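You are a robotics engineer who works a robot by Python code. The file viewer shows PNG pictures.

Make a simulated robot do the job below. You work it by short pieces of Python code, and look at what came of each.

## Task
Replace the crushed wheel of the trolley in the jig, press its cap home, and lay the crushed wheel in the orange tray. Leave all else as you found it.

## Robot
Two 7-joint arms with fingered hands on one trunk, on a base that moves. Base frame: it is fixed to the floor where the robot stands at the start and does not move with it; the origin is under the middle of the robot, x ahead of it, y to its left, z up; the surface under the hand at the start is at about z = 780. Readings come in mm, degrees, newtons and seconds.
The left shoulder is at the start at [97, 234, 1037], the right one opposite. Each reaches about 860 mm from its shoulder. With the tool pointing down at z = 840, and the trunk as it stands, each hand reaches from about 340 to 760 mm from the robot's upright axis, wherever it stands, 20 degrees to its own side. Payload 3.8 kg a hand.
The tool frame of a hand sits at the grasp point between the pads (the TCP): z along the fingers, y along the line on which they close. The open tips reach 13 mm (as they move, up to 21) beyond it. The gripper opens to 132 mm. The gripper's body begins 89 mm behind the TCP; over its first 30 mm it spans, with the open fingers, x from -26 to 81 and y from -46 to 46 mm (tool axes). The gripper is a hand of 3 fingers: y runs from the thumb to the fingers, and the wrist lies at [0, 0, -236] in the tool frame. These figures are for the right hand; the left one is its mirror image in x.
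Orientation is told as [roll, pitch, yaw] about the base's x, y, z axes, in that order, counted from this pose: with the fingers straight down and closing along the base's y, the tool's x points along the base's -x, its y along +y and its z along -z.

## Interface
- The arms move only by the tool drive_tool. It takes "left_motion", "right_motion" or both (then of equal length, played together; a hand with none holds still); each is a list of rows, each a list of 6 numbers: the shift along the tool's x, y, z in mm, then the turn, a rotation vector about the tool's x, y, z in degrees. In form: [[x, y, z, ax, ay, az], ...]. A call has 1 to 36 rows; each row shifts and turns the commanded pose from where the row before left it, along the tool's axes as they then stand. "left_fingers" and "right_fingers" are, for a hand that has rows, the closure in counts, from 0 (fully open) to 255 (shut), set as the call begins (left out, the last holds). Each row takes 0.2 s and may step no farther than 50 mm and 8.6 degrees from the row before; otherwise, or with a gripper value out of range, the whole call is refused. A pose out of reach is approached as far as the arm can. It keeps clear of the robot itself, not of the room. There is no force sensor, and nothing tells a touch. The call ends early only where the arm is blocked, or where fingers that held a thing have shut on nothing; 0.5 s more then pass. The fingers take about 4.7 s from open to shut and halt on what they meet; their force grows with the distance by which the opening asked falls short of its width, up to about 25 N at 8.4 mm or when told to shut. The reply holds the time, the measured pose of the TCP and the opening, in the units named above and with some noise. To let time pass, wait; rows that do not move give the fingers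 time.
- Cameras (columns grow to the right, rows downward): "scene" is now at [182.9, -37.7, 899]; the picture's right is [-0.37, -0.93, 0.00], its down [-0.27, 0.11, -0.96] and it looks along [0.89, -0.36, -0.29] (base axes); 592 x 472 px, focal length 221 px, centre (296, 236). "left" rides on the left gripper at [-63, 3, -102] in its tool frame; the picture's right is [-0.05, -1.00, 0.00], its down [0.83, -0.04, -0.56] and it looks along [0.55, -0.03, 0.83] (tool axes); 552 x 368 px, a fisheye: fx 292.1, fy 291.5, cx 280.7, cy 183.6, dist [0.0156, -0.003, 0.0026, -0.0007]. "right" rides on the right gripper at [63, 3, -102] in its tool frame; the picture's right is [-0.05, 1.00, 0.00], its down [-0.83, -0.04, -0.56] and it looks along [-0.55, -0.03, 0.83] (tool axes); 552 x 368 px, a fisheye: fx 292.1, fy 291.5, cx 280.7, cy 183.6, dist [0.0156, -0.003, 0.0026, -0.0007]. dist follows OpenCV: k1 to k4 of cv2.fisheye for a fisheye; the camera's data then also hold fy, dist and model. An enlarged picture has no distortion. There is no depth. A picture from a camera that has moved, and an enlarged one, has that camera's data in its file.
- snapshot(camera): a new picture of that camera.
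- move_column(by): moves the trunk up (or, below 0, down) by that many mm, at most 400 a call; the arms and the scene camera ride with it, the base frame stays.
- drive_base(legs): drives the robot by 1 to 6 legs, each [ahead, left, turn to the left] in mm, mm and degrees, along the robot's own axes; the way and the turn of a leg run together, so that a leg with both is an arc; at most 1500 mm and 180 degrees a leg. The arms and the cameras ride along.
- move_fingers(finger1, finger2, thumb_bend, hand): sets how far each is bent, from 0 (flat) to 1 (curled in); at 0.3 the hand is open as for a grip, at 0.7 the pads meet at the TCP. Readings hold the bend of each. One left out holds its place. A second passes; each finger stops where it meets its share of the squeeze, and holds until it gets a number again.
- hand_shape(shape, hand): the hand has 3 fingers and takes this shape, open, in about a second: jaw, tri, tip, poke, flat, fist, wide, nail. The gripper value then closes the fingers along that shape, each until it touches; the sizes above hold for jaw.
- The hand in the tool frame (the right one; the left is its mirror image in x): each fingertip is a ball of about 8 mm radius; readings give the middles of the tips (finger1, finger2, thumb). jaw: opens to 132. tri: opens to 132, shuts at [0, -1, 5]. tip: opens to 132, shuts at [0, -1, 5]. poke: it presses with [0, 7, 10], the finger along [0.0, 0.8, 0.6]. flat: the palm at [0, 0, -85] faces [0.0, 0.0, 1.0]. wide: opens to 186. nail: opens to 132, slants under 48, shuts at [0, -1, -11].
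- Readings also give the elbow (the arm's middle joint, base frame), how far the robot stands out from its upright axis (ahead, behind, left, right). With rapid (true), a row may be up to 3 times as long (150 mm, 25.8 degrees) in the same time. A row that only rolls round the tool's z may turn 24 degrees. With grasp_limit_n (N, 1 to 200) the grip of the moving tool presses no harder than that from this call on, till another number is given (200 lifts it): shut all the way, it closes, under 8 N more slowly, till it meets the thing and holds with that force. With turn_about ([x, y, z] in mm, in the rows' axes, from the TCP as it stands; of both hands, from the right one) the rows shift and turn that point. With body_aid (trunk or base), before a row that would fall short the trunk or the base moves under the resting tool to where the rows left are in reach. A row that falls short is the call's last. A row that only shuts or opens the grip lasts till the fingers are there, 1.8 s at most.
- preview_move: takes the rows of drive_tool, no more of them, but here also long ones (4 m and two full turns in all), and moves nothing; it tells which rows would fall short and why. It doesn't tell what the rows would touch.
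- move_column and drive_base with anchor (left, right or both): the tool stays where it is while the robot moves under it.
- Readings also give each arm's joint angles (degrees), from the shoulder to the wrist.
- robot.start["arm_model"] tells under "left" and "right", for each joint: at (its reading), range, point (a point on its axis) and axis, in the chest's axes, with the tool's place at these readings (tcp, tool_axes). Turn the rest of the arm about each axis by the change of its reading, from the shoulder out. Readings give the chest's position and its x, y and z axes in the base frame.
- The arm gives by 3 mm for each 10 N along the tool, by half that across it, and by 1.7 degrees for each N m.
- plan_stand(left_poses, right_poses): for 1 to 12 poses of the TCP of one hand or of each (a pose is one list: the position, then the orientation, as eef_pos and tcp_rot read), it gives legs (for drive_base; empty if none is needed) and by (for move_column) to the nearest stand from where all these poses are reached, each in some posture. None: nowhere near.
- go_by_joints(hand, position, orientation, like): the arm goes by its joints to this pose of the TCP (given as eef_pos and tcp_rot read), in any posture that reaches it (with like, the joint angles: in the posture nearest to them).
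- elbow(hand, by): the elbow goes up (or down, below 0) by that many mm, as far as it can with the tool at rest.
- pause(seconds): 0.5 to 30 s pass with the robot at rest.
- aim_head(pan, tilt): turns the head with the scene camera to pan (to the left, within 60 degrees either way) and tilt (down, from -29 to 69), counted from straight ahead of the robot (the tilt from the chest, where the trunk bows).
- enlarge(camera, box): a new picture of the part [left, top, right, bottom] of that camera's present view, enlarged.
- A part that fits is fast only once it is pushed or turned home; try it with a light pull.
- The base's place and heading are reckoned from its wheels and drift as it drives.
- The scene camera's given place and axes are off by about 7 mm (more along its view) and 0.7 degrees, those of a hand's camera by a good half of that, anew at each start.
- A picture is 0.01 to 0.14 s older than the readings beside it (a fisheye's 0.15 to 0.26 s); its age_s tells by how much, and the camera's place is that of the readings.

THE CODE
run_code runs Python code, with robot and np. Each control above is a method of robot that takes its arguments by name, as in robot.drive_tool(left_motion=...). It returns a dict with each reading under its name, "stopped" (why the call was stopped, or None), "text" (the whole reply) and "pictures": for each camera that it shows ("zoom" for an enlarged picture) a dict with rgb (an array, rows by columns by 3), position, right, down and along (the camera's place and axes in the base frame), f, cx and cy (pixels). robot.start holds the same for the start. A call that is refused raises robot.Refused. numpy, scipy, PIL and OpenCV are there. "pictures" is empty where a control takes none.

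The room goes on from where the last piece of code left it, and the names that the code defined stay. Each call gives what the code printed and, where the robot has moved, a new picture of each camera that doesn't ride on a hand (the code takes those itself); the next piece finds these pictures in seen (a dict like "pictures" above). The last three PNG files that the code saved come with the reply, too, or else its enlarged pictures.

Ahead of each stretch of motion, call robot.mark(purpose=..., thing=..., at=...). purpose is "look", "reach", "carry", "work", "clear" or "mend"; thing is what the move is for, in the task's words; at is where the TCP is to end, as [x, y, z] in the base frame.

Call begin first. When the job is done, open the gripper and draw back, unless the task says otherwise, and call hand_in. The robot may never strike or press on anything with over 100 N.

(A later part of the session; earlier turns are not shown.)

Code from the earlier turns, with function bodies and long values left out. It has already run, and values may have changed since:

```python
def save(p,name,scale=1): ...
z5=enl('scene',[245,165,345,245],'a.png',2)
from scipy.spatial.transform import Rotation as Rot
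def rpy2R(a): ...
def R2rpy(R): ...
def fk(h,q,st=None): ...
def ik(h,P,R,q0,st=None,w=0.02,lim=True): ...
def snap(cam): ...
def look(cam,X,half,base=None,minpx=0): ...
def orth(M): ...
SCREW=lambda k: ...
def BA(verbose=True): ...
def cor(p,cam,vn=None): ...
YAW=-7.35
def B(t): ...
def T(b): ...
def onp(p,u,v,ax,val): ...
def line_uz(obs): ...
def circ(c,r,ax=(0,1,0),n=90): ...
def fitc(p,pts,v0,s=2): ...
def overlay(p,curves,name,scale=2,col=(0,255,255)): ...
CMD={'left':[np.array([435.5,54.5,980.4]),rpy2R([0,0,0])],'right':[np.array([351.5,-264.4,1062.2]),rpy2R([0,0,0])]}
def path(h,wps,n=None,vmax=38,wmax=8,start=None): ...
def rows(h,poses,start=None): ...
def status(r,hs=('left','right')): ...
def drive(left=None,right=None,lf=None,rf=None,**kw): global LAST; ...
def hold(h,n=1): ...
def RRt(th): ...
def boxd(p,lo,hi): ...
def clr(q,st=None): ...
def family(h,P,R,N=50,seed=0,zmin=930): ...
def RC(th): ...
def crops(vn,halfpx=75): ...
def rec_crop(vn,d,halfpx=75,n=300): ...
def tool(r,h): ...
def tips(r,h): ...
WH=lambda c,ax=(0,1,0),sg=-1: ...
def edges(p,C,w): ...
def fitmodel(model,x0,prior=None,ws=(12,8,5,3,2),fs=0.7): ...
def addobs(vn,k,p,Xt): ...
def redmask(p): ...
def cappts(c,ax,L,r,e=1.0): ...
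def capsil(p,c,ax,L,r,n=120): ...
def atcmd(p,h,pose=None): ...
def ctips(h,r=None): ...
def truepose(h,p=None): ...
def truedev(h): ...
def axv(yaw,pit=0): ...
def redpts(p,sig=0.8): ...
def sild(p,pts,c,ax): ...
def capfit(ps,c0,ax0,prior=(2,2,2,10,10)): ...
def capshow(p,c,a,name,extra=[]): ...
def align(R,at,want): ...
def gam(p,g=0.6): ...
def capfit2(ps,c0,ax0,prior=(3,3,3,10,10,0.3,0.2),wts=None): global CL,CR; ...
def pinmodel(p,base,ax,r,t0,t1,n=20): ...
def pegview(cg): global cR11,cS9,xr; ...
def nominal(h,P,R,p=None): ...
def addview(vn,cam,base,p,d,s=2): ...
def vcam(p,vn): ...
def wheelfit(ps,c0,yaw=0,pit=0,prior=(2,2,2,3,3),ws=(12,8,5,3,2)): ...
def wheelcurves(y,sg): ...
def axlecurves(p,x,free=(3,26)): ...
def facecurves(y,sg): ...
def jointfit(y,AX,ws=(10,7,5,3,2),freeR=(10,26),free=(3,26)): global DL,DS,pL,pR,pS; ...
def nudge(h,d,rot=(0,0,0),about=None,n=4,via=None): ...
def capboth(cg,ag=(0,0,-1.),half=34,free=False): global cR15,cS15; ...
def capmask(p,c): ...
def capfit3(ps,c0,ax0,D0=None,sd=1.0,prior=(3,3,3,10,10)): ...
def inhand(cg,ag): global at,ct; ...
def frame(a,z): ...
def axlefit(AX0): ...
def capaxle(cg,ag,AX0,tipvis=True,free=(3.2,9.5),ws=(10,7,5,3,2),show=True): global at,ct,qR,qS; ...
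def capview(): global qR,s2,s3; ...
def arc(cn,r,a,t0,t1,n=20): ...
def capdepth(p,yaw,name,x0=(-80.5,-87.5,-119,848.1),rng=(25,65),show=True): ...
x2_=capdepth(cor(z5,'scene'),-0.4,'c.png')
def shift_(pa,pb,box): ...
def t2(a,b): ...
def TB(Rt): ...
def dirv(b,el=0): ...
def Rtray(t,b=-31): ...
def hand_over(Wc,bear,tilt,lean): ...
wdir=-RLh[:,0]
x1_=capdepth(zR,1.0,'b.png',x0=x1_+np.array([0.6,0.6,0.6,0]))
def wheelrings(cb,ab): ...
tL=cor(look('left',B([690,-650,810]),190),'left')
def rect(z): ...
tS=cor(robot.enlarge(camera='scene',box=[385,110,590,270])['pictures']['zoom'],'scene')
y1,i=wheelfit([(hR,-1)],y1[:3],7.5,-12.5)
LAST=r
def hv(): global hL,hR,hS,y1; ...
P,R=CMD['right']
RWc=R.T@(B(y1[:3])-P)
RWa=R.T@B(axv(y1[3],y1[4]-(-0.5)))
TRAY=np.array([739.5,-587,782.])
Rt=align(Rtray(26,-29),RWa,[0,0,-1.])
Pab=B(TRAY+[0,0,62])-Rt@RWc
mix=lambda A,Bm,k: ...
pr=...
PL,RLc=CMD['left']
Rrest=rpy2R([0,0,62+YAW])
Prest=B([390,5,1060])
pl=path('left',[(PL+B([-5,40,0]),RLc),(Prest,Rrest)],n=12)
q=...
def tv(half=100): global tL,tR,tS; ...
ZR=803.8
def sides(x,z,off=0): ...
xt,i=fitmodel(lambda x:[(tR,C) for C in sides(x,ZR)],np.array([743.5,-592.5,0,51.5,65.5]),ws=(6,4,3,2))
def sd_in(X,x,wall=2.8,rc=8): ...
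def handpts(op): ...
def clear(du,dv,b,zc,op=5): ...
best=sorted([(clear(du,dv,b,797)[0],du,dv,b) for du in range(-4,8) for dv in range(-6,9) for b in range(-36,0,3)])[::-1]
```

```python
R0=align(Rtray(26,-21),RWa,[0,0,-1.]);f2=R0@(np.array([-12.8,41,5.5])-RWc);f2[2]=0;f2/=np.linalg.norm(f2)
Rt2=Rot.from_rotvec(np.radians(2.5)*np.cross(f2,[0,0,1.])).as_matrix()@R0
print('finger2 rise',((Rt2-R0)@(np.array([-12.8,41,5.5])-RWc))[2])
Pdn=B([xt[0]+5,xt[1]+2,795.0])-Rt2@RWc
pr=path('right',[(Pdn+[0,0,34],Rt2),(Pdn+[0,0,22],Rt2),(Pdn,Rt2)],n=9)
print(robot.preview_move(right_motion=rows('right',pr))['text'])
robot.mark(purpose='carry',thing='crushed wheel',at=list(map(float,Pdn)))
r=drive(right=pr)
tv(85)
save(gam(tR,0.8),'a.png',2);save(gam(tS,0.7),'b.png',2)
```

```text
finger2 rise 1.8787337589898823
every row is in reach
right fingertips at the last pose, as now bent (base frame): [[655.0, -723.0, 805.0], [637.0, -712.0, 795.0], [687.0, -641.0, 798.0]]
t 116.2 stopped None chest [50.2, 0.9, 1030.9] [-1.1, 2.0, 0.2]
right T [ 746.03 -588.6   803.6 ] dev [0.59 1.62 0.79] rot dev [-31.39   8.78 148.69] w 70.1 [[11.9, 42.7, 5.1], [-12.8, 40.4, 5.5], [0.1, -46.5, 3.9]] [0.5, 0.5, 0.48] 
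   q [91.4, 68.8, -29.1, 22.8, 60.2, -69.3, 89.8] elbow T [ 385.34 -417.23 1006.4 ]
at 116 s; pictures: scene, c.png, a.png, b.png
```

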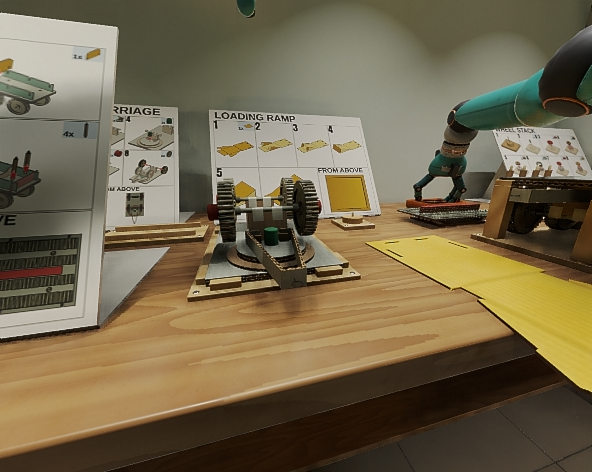

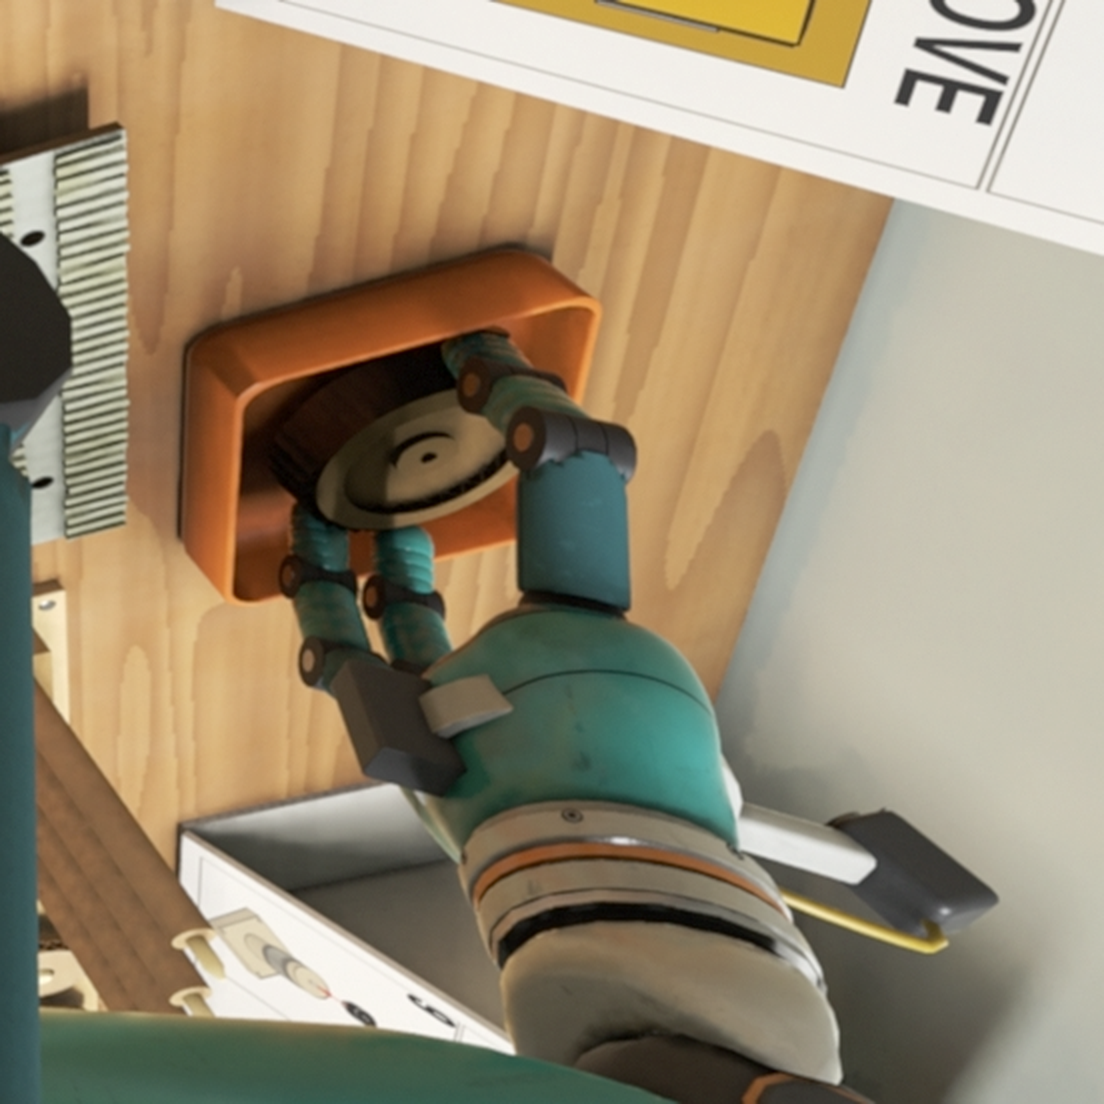

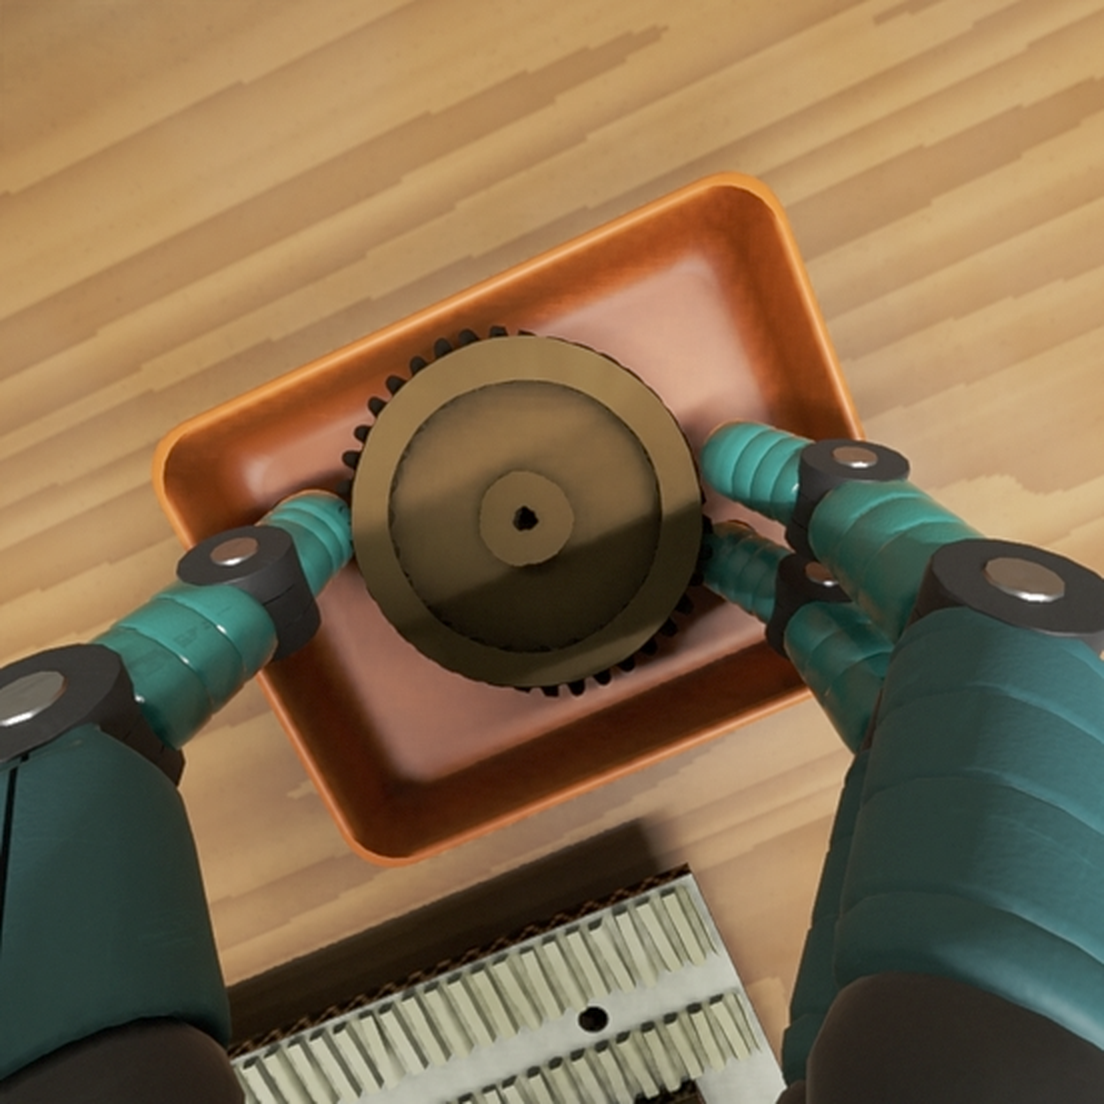

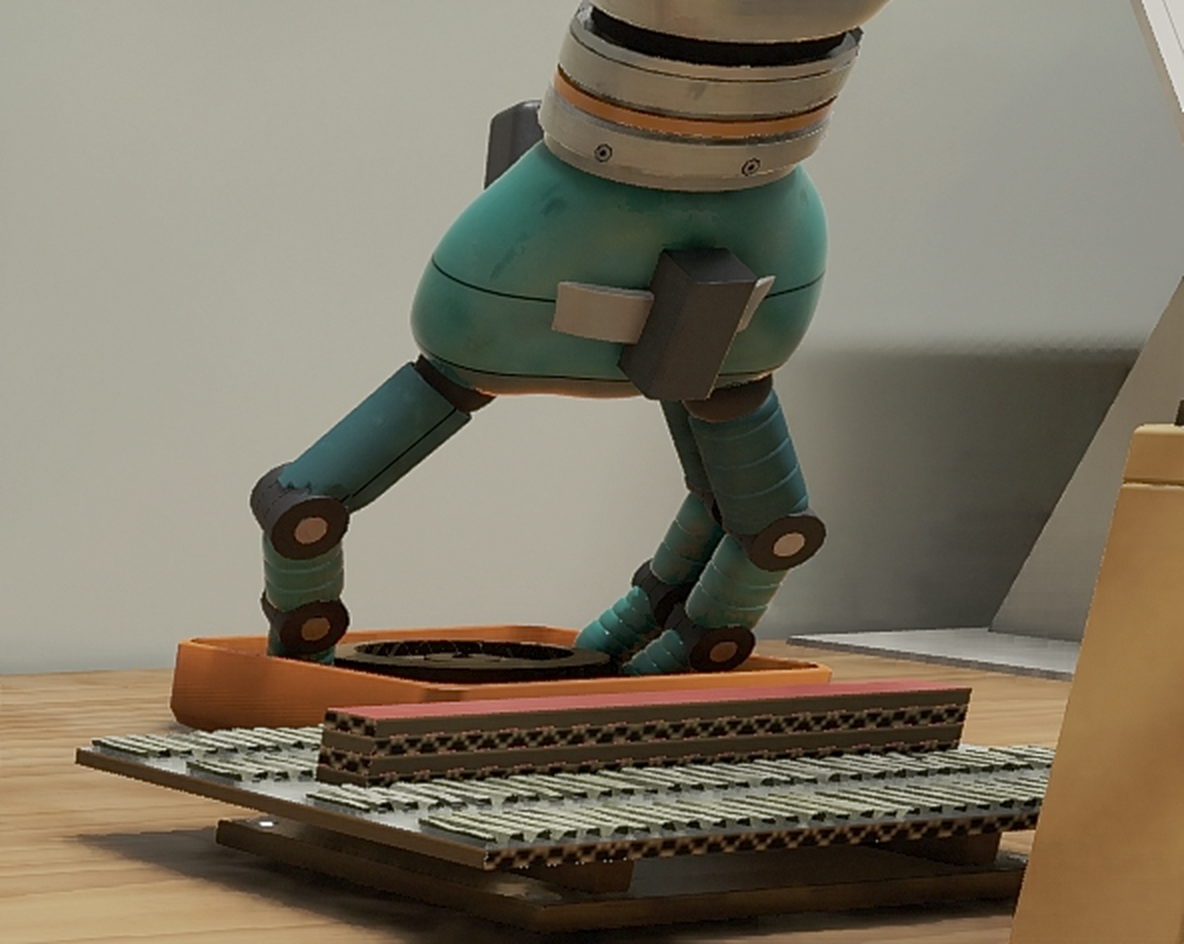

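```python
R0=np.diag([-1.,1,-1]);status(LAST,['right'])
robot.mark(purpose='clear',thing='crushed wheel',at=list(map(float,Pdn)))
r=drive(right=hold('right',1),rf=92)
tv(85)
save(gam(tR,0.8),'a.png',2);save(gam(tS,0.7),'b.png',2)
```

```text
t 116.2 stopped None chest [50.2, 0.9, 1030.9] [-1.1, 2.0, 0.2]
right T [ 746.03 -588.6   803.6 ] dev [0.59 1.62 0.79] rot dev [-0.08  0.14 -0.06] w 70.1 [[11.9, 42.7, 5.1], [-12.8, 40.4, 5.5], [0.1, -46.5, 3.9]] [0.5, 0.5, 0.48] 
   q [91.4, 68.8, -29.1, 22.8, 60.2, -69.3, 89.8] elbow T [ 385.34 -417.23 1006.4 ]
t 117.5 stopped None chest [50.2, 0.9, 1030.9] [-1.1, 2.0, 0.2]
right T [ 744.28 -589.12  803.8 ] dev [-1.16  1.09  0.99] rot dev [-0.08  0.14 -0.06] w 83.6 [[12.1, 50.5, 4.7], [-12.3, 49.4, 5.6], [-0.7, -51.7, 4.2]] [0.44, 0.45, 0.45] 
   q [91.3, 68.8, -29.1, 22.8, 60.2, -69.3, 89.8] elbow T [ 385.34 -417.23 1006.4 ]
at 117 s; pictures: scene, c.png, a.png, b.png
```

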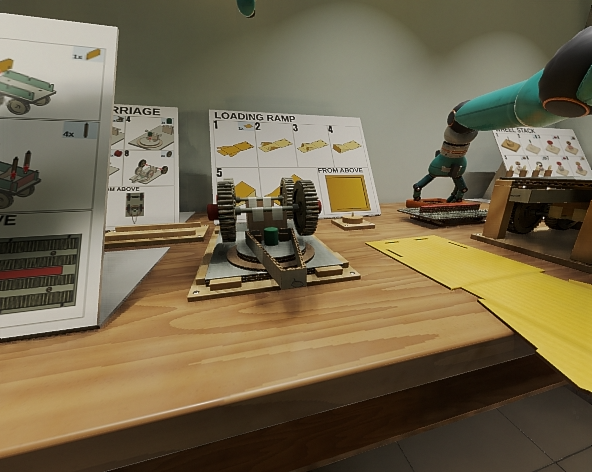

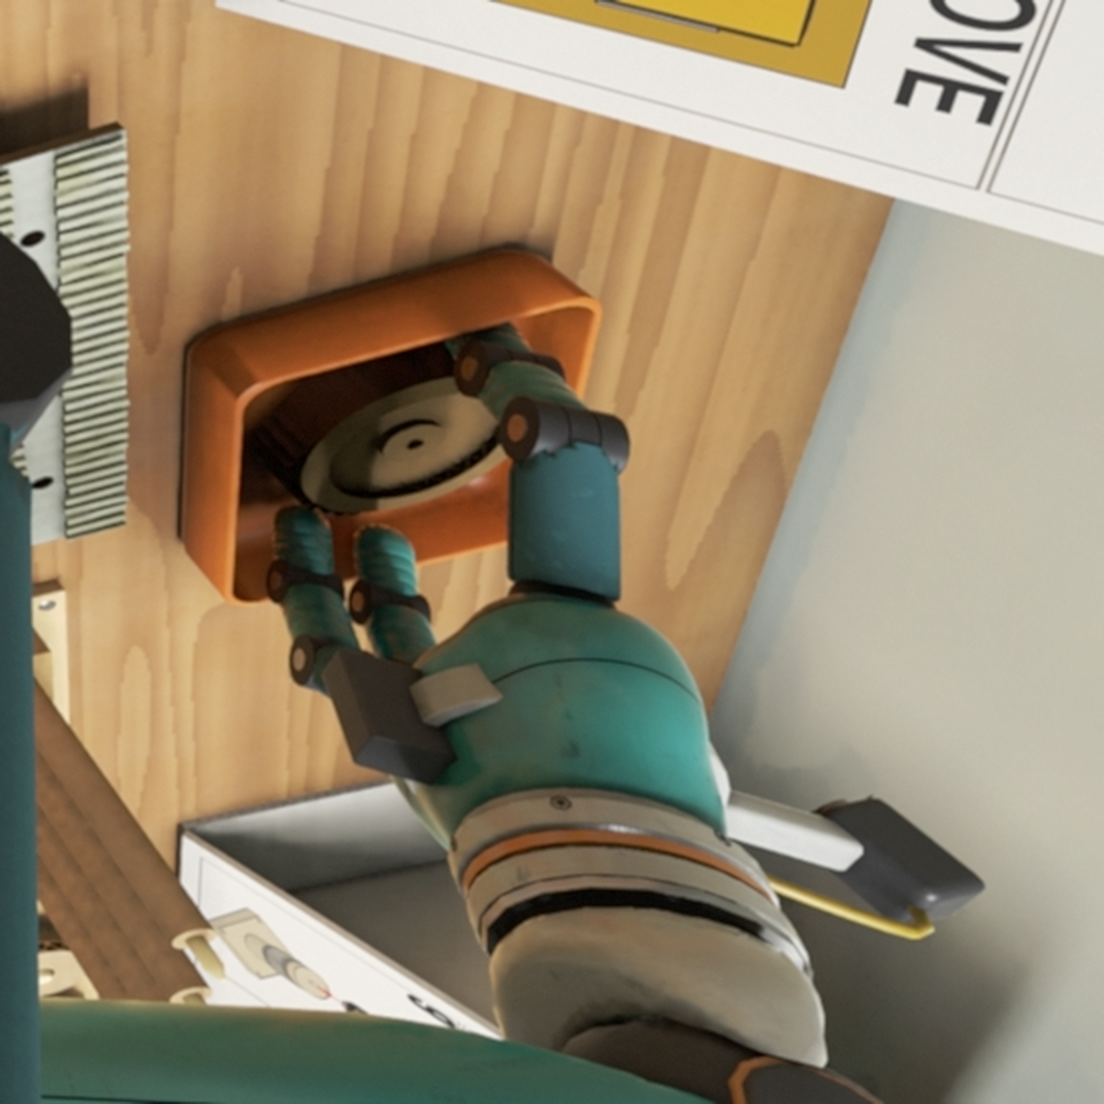

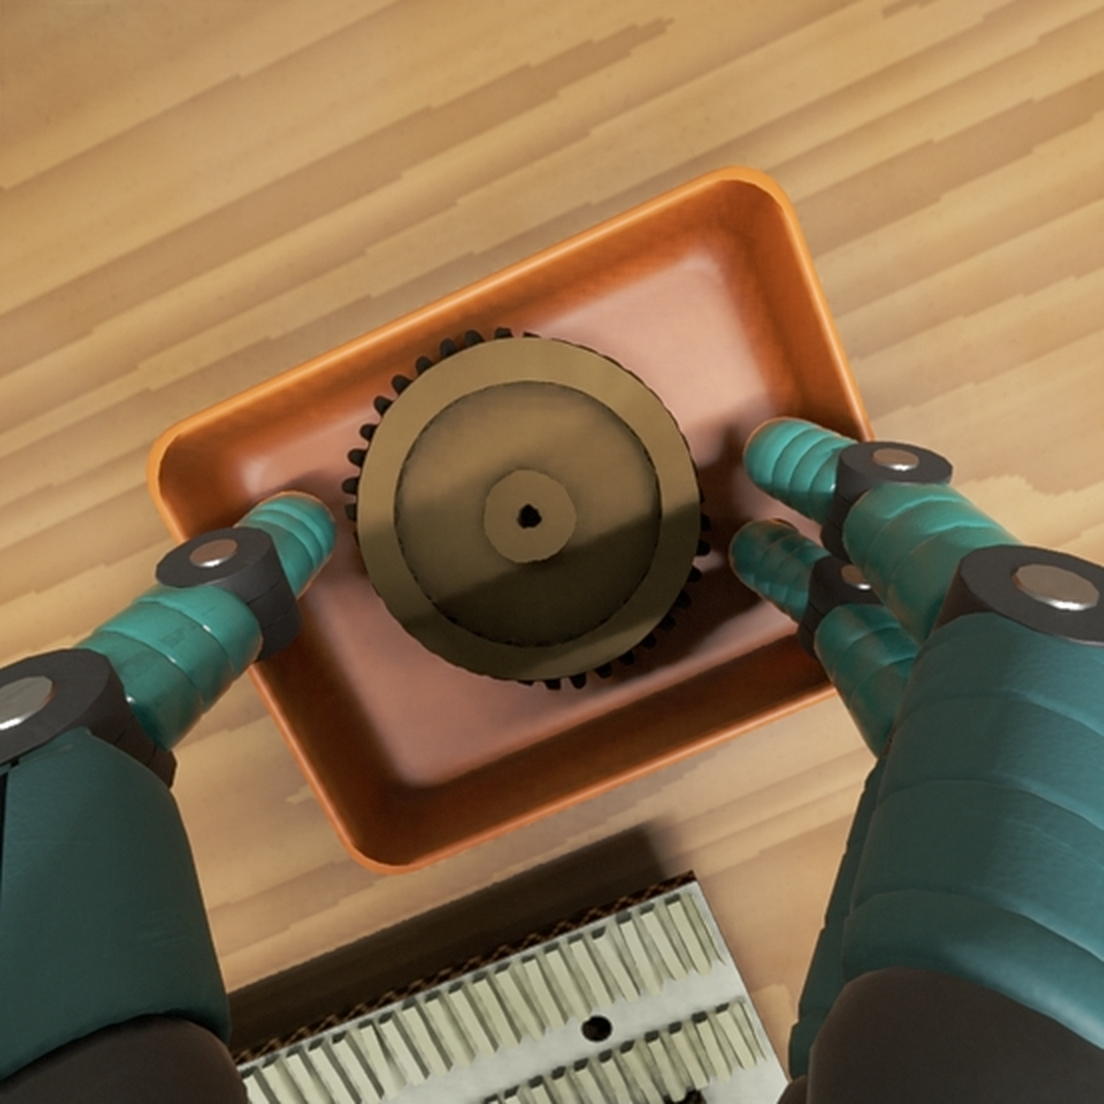

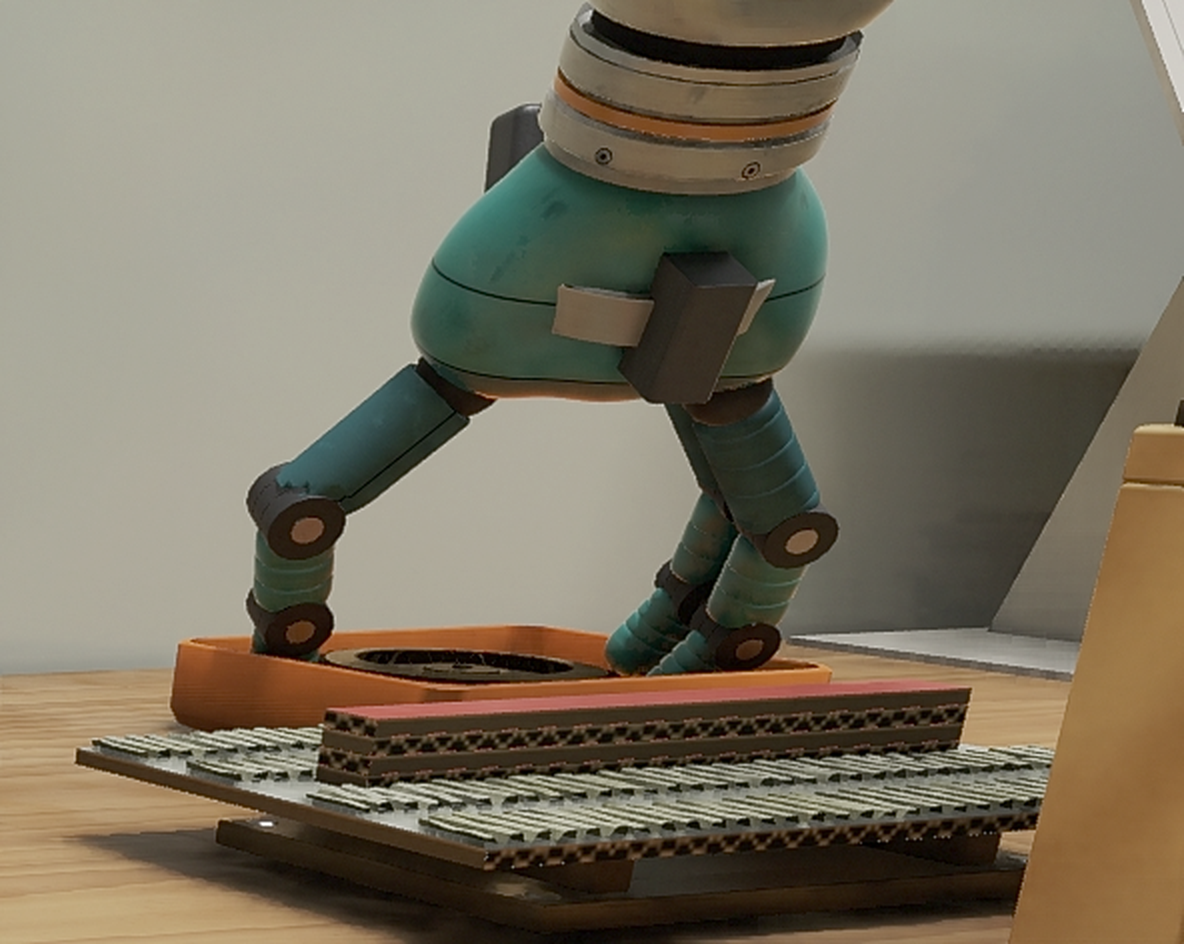

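```python
P,R=CMD['right'];Pend=B([610,-480,960])
pr=path('right',[(P+[0,0,85],R),(Pend,R)],n=10)
tx=robot.preview_move(right_motion=rows('right',pr))['text'];print(tx);assert tx.startswith('every')
robot.mark(purpose='clear',thing='crushed wheel',at=list(map(float,Pend)))
r=drive(right=pr)
zR=cor(look('scene',B([484,-98,849]),30),'scene')
xf=capdepth(zR,1.0,'a.png',x0=x1_,rng=(-60,60))
xo=capdepth(cor(z5,'scene'),-0.4,'o',x0=x2_,rng=(-60,60),show=False)
sF=cor(look('scene',B([483,-88,849]),56),'scene');capdepth(sF,1.0,'same zoom',x0=x1_,rng=(-60,60),show=False)
for nm in ('zS4','zS5'):
    try: capdepth(cor(globals()[nm],'scene'),-0.4,nm,x0=x2_,rng=(-60,60),show=False)
    except Exception as e: print(e)
save(gam(look('left',B(TRAY+[0,0,20]),130),0.8),'b.png',2)
from PIL import Image
now=snap('scene');Image.fromarray(np.vstack([robot.start['pictures']['scene']['rgb'][:400],now['rgb'][:400]])).resize((1066,1440),Image.LANCZOS).save('c.png')
```

```text
every row is in reach
right fingertips at the last pose, as now bent (base frame): [[531.0, -604.0, 963.0], [512.0, -594.0, 952.0], [569.0, -510.0, 955.0]]
t 119.9 stopped None chest [51.3, 0.2, 1028.7] [-1.1, 2.0, 0.2]
right T [ 610.03 -479.3   963.  ] dev [0.03 0.7  3.  ] rot dev [-0.11  0.04 -0.06] w 83.6 [[12.1, 50.5, 4.7], [-12.3, 49.4, 5.6], [-0.7, -51.7, 4.2]] [0.44, 0.44, 0.45] 
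   q [61.1, 104.9, -15.0, 91.3, 85.0, -85.6, 131.0] elbow T [ 238.45 -516.64 1098.4 ]
a.png [ -80.26  -87.6  -119.73  848.11] n=87/100 rms=0.56 collar len 7.34 collar in->cap out 39.47 collar out->cap out 32.13
o [ -80.55  -87.92 -119.92  848.28] n=92/100 rms=0.71 collar len 7.36 collar in->cap out 39.36 collar out->cap out 32.0
same zoom [ -79.65  -87.67 -119.79  848.04] n=88/100 rms=0.73 collar len 8.02 collar in->cap out 40.14 collar out->cap out 32.12
zS4 [ -79.94  -89.54 -119.21  848.5 ] n=83/100 rms=0.85 collar len 9.6 collar in->cap out 39.27 collar out->cap out 29.67
zS5 [ -80.55  -87.91 -119.89  848.28] n=0/100 rms=0.00 collar len 7.36 collar in->cap out 39.34 collar out->cap out 31.97
at 120 s; pictures: scene, a.png, b.png, c.png
```

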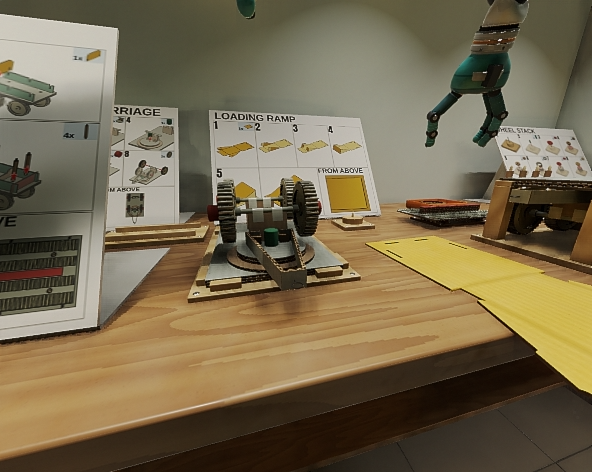

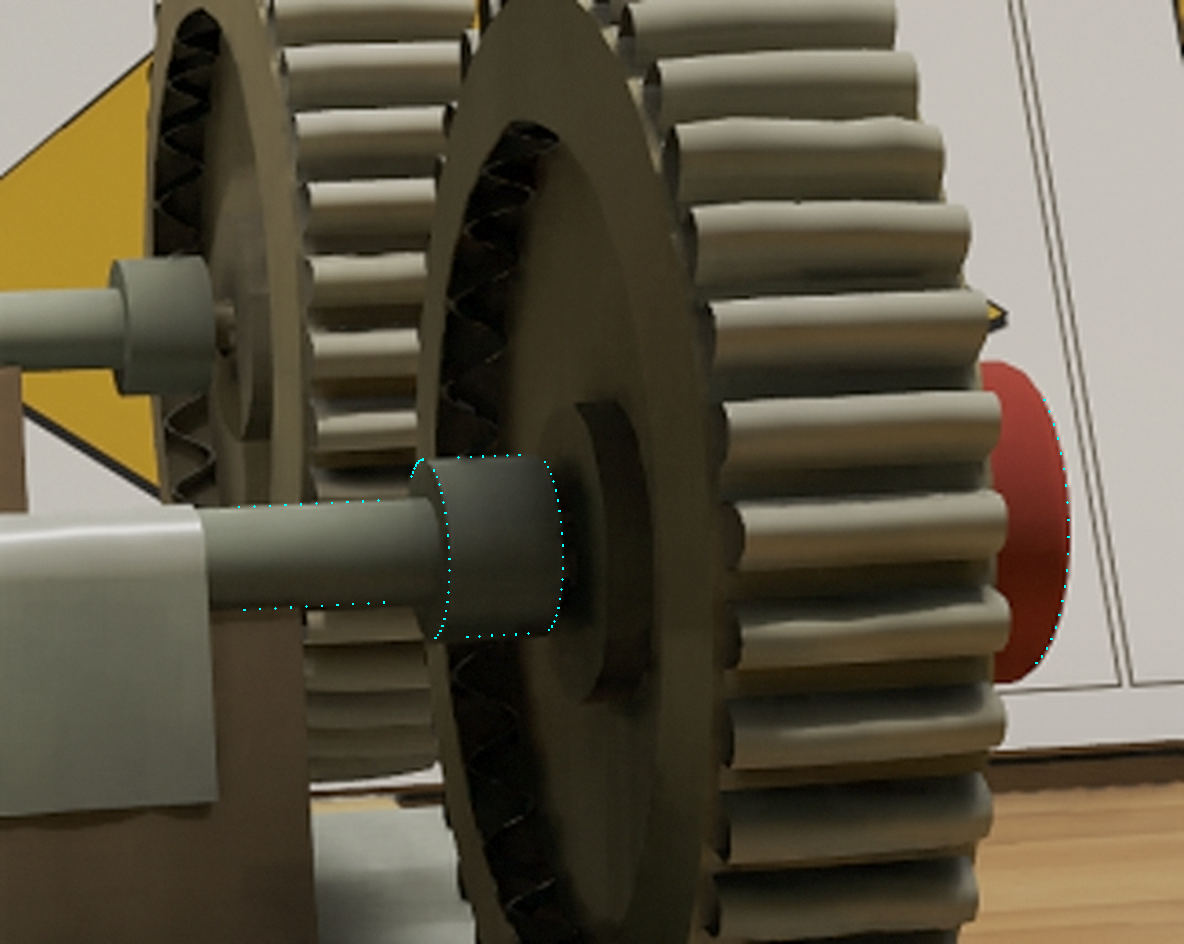

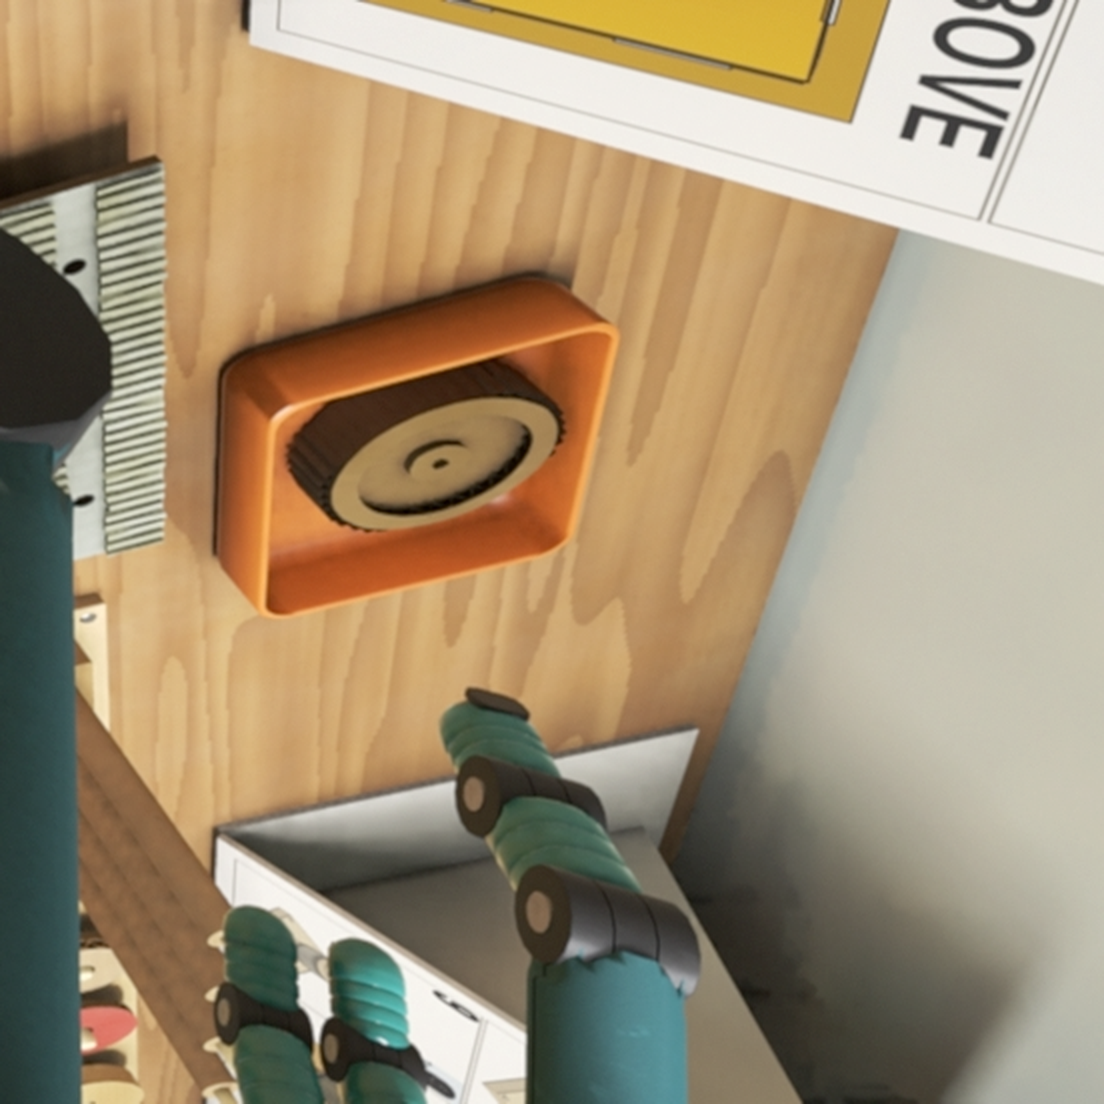

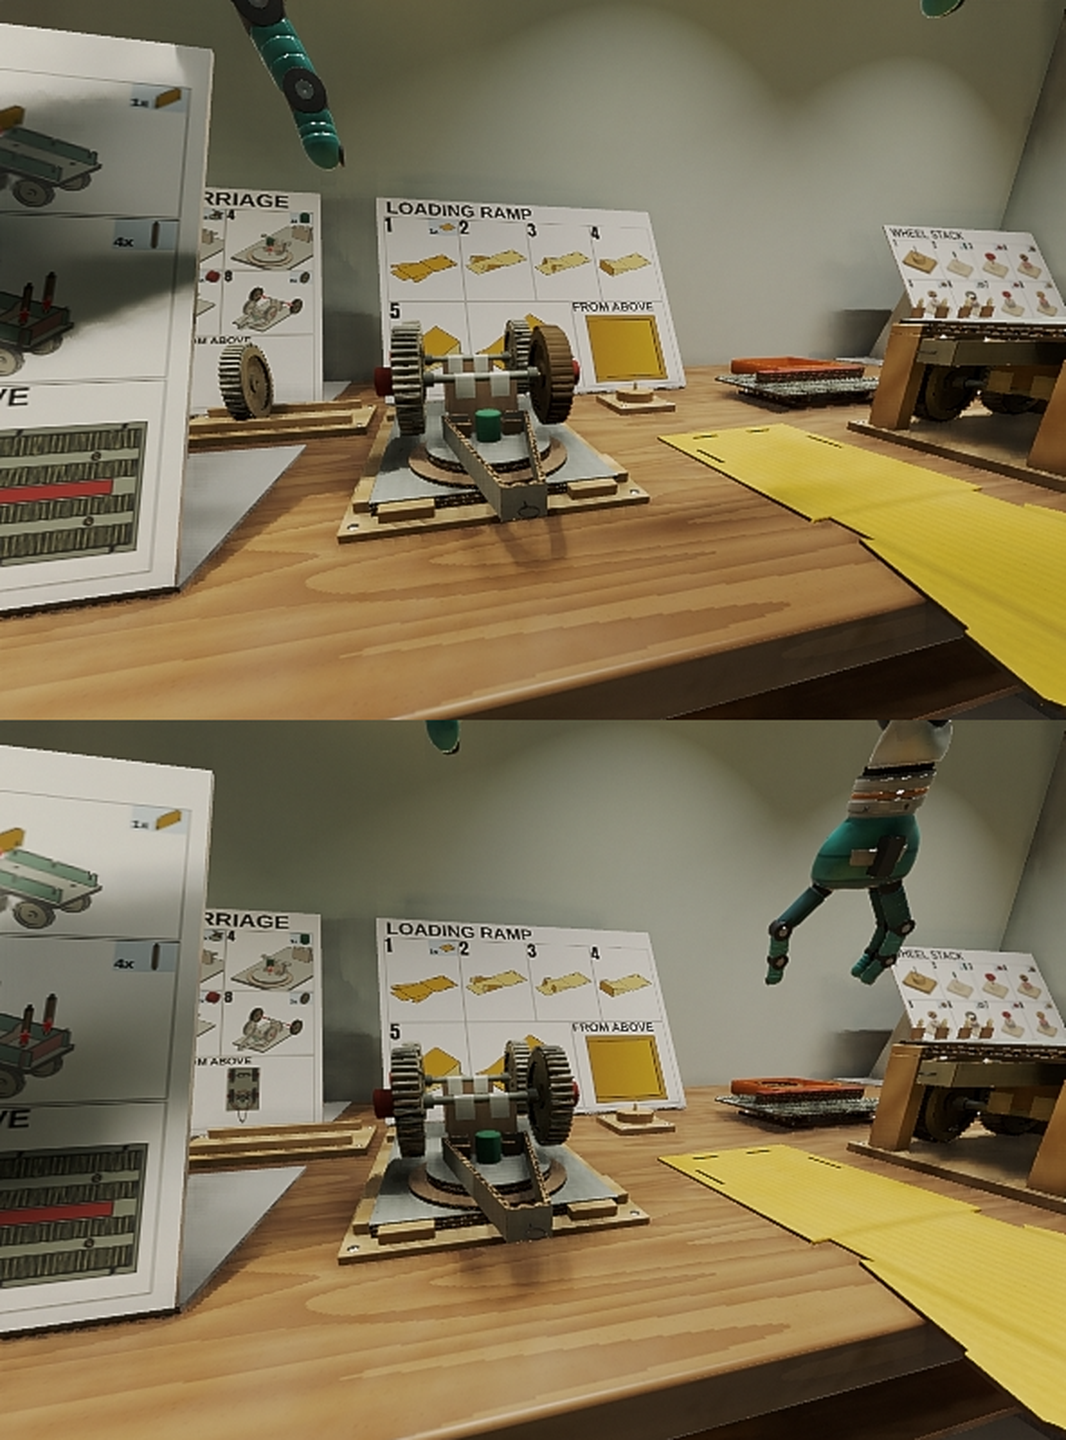

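Request:
hand_in()

```text
Handed in.
```

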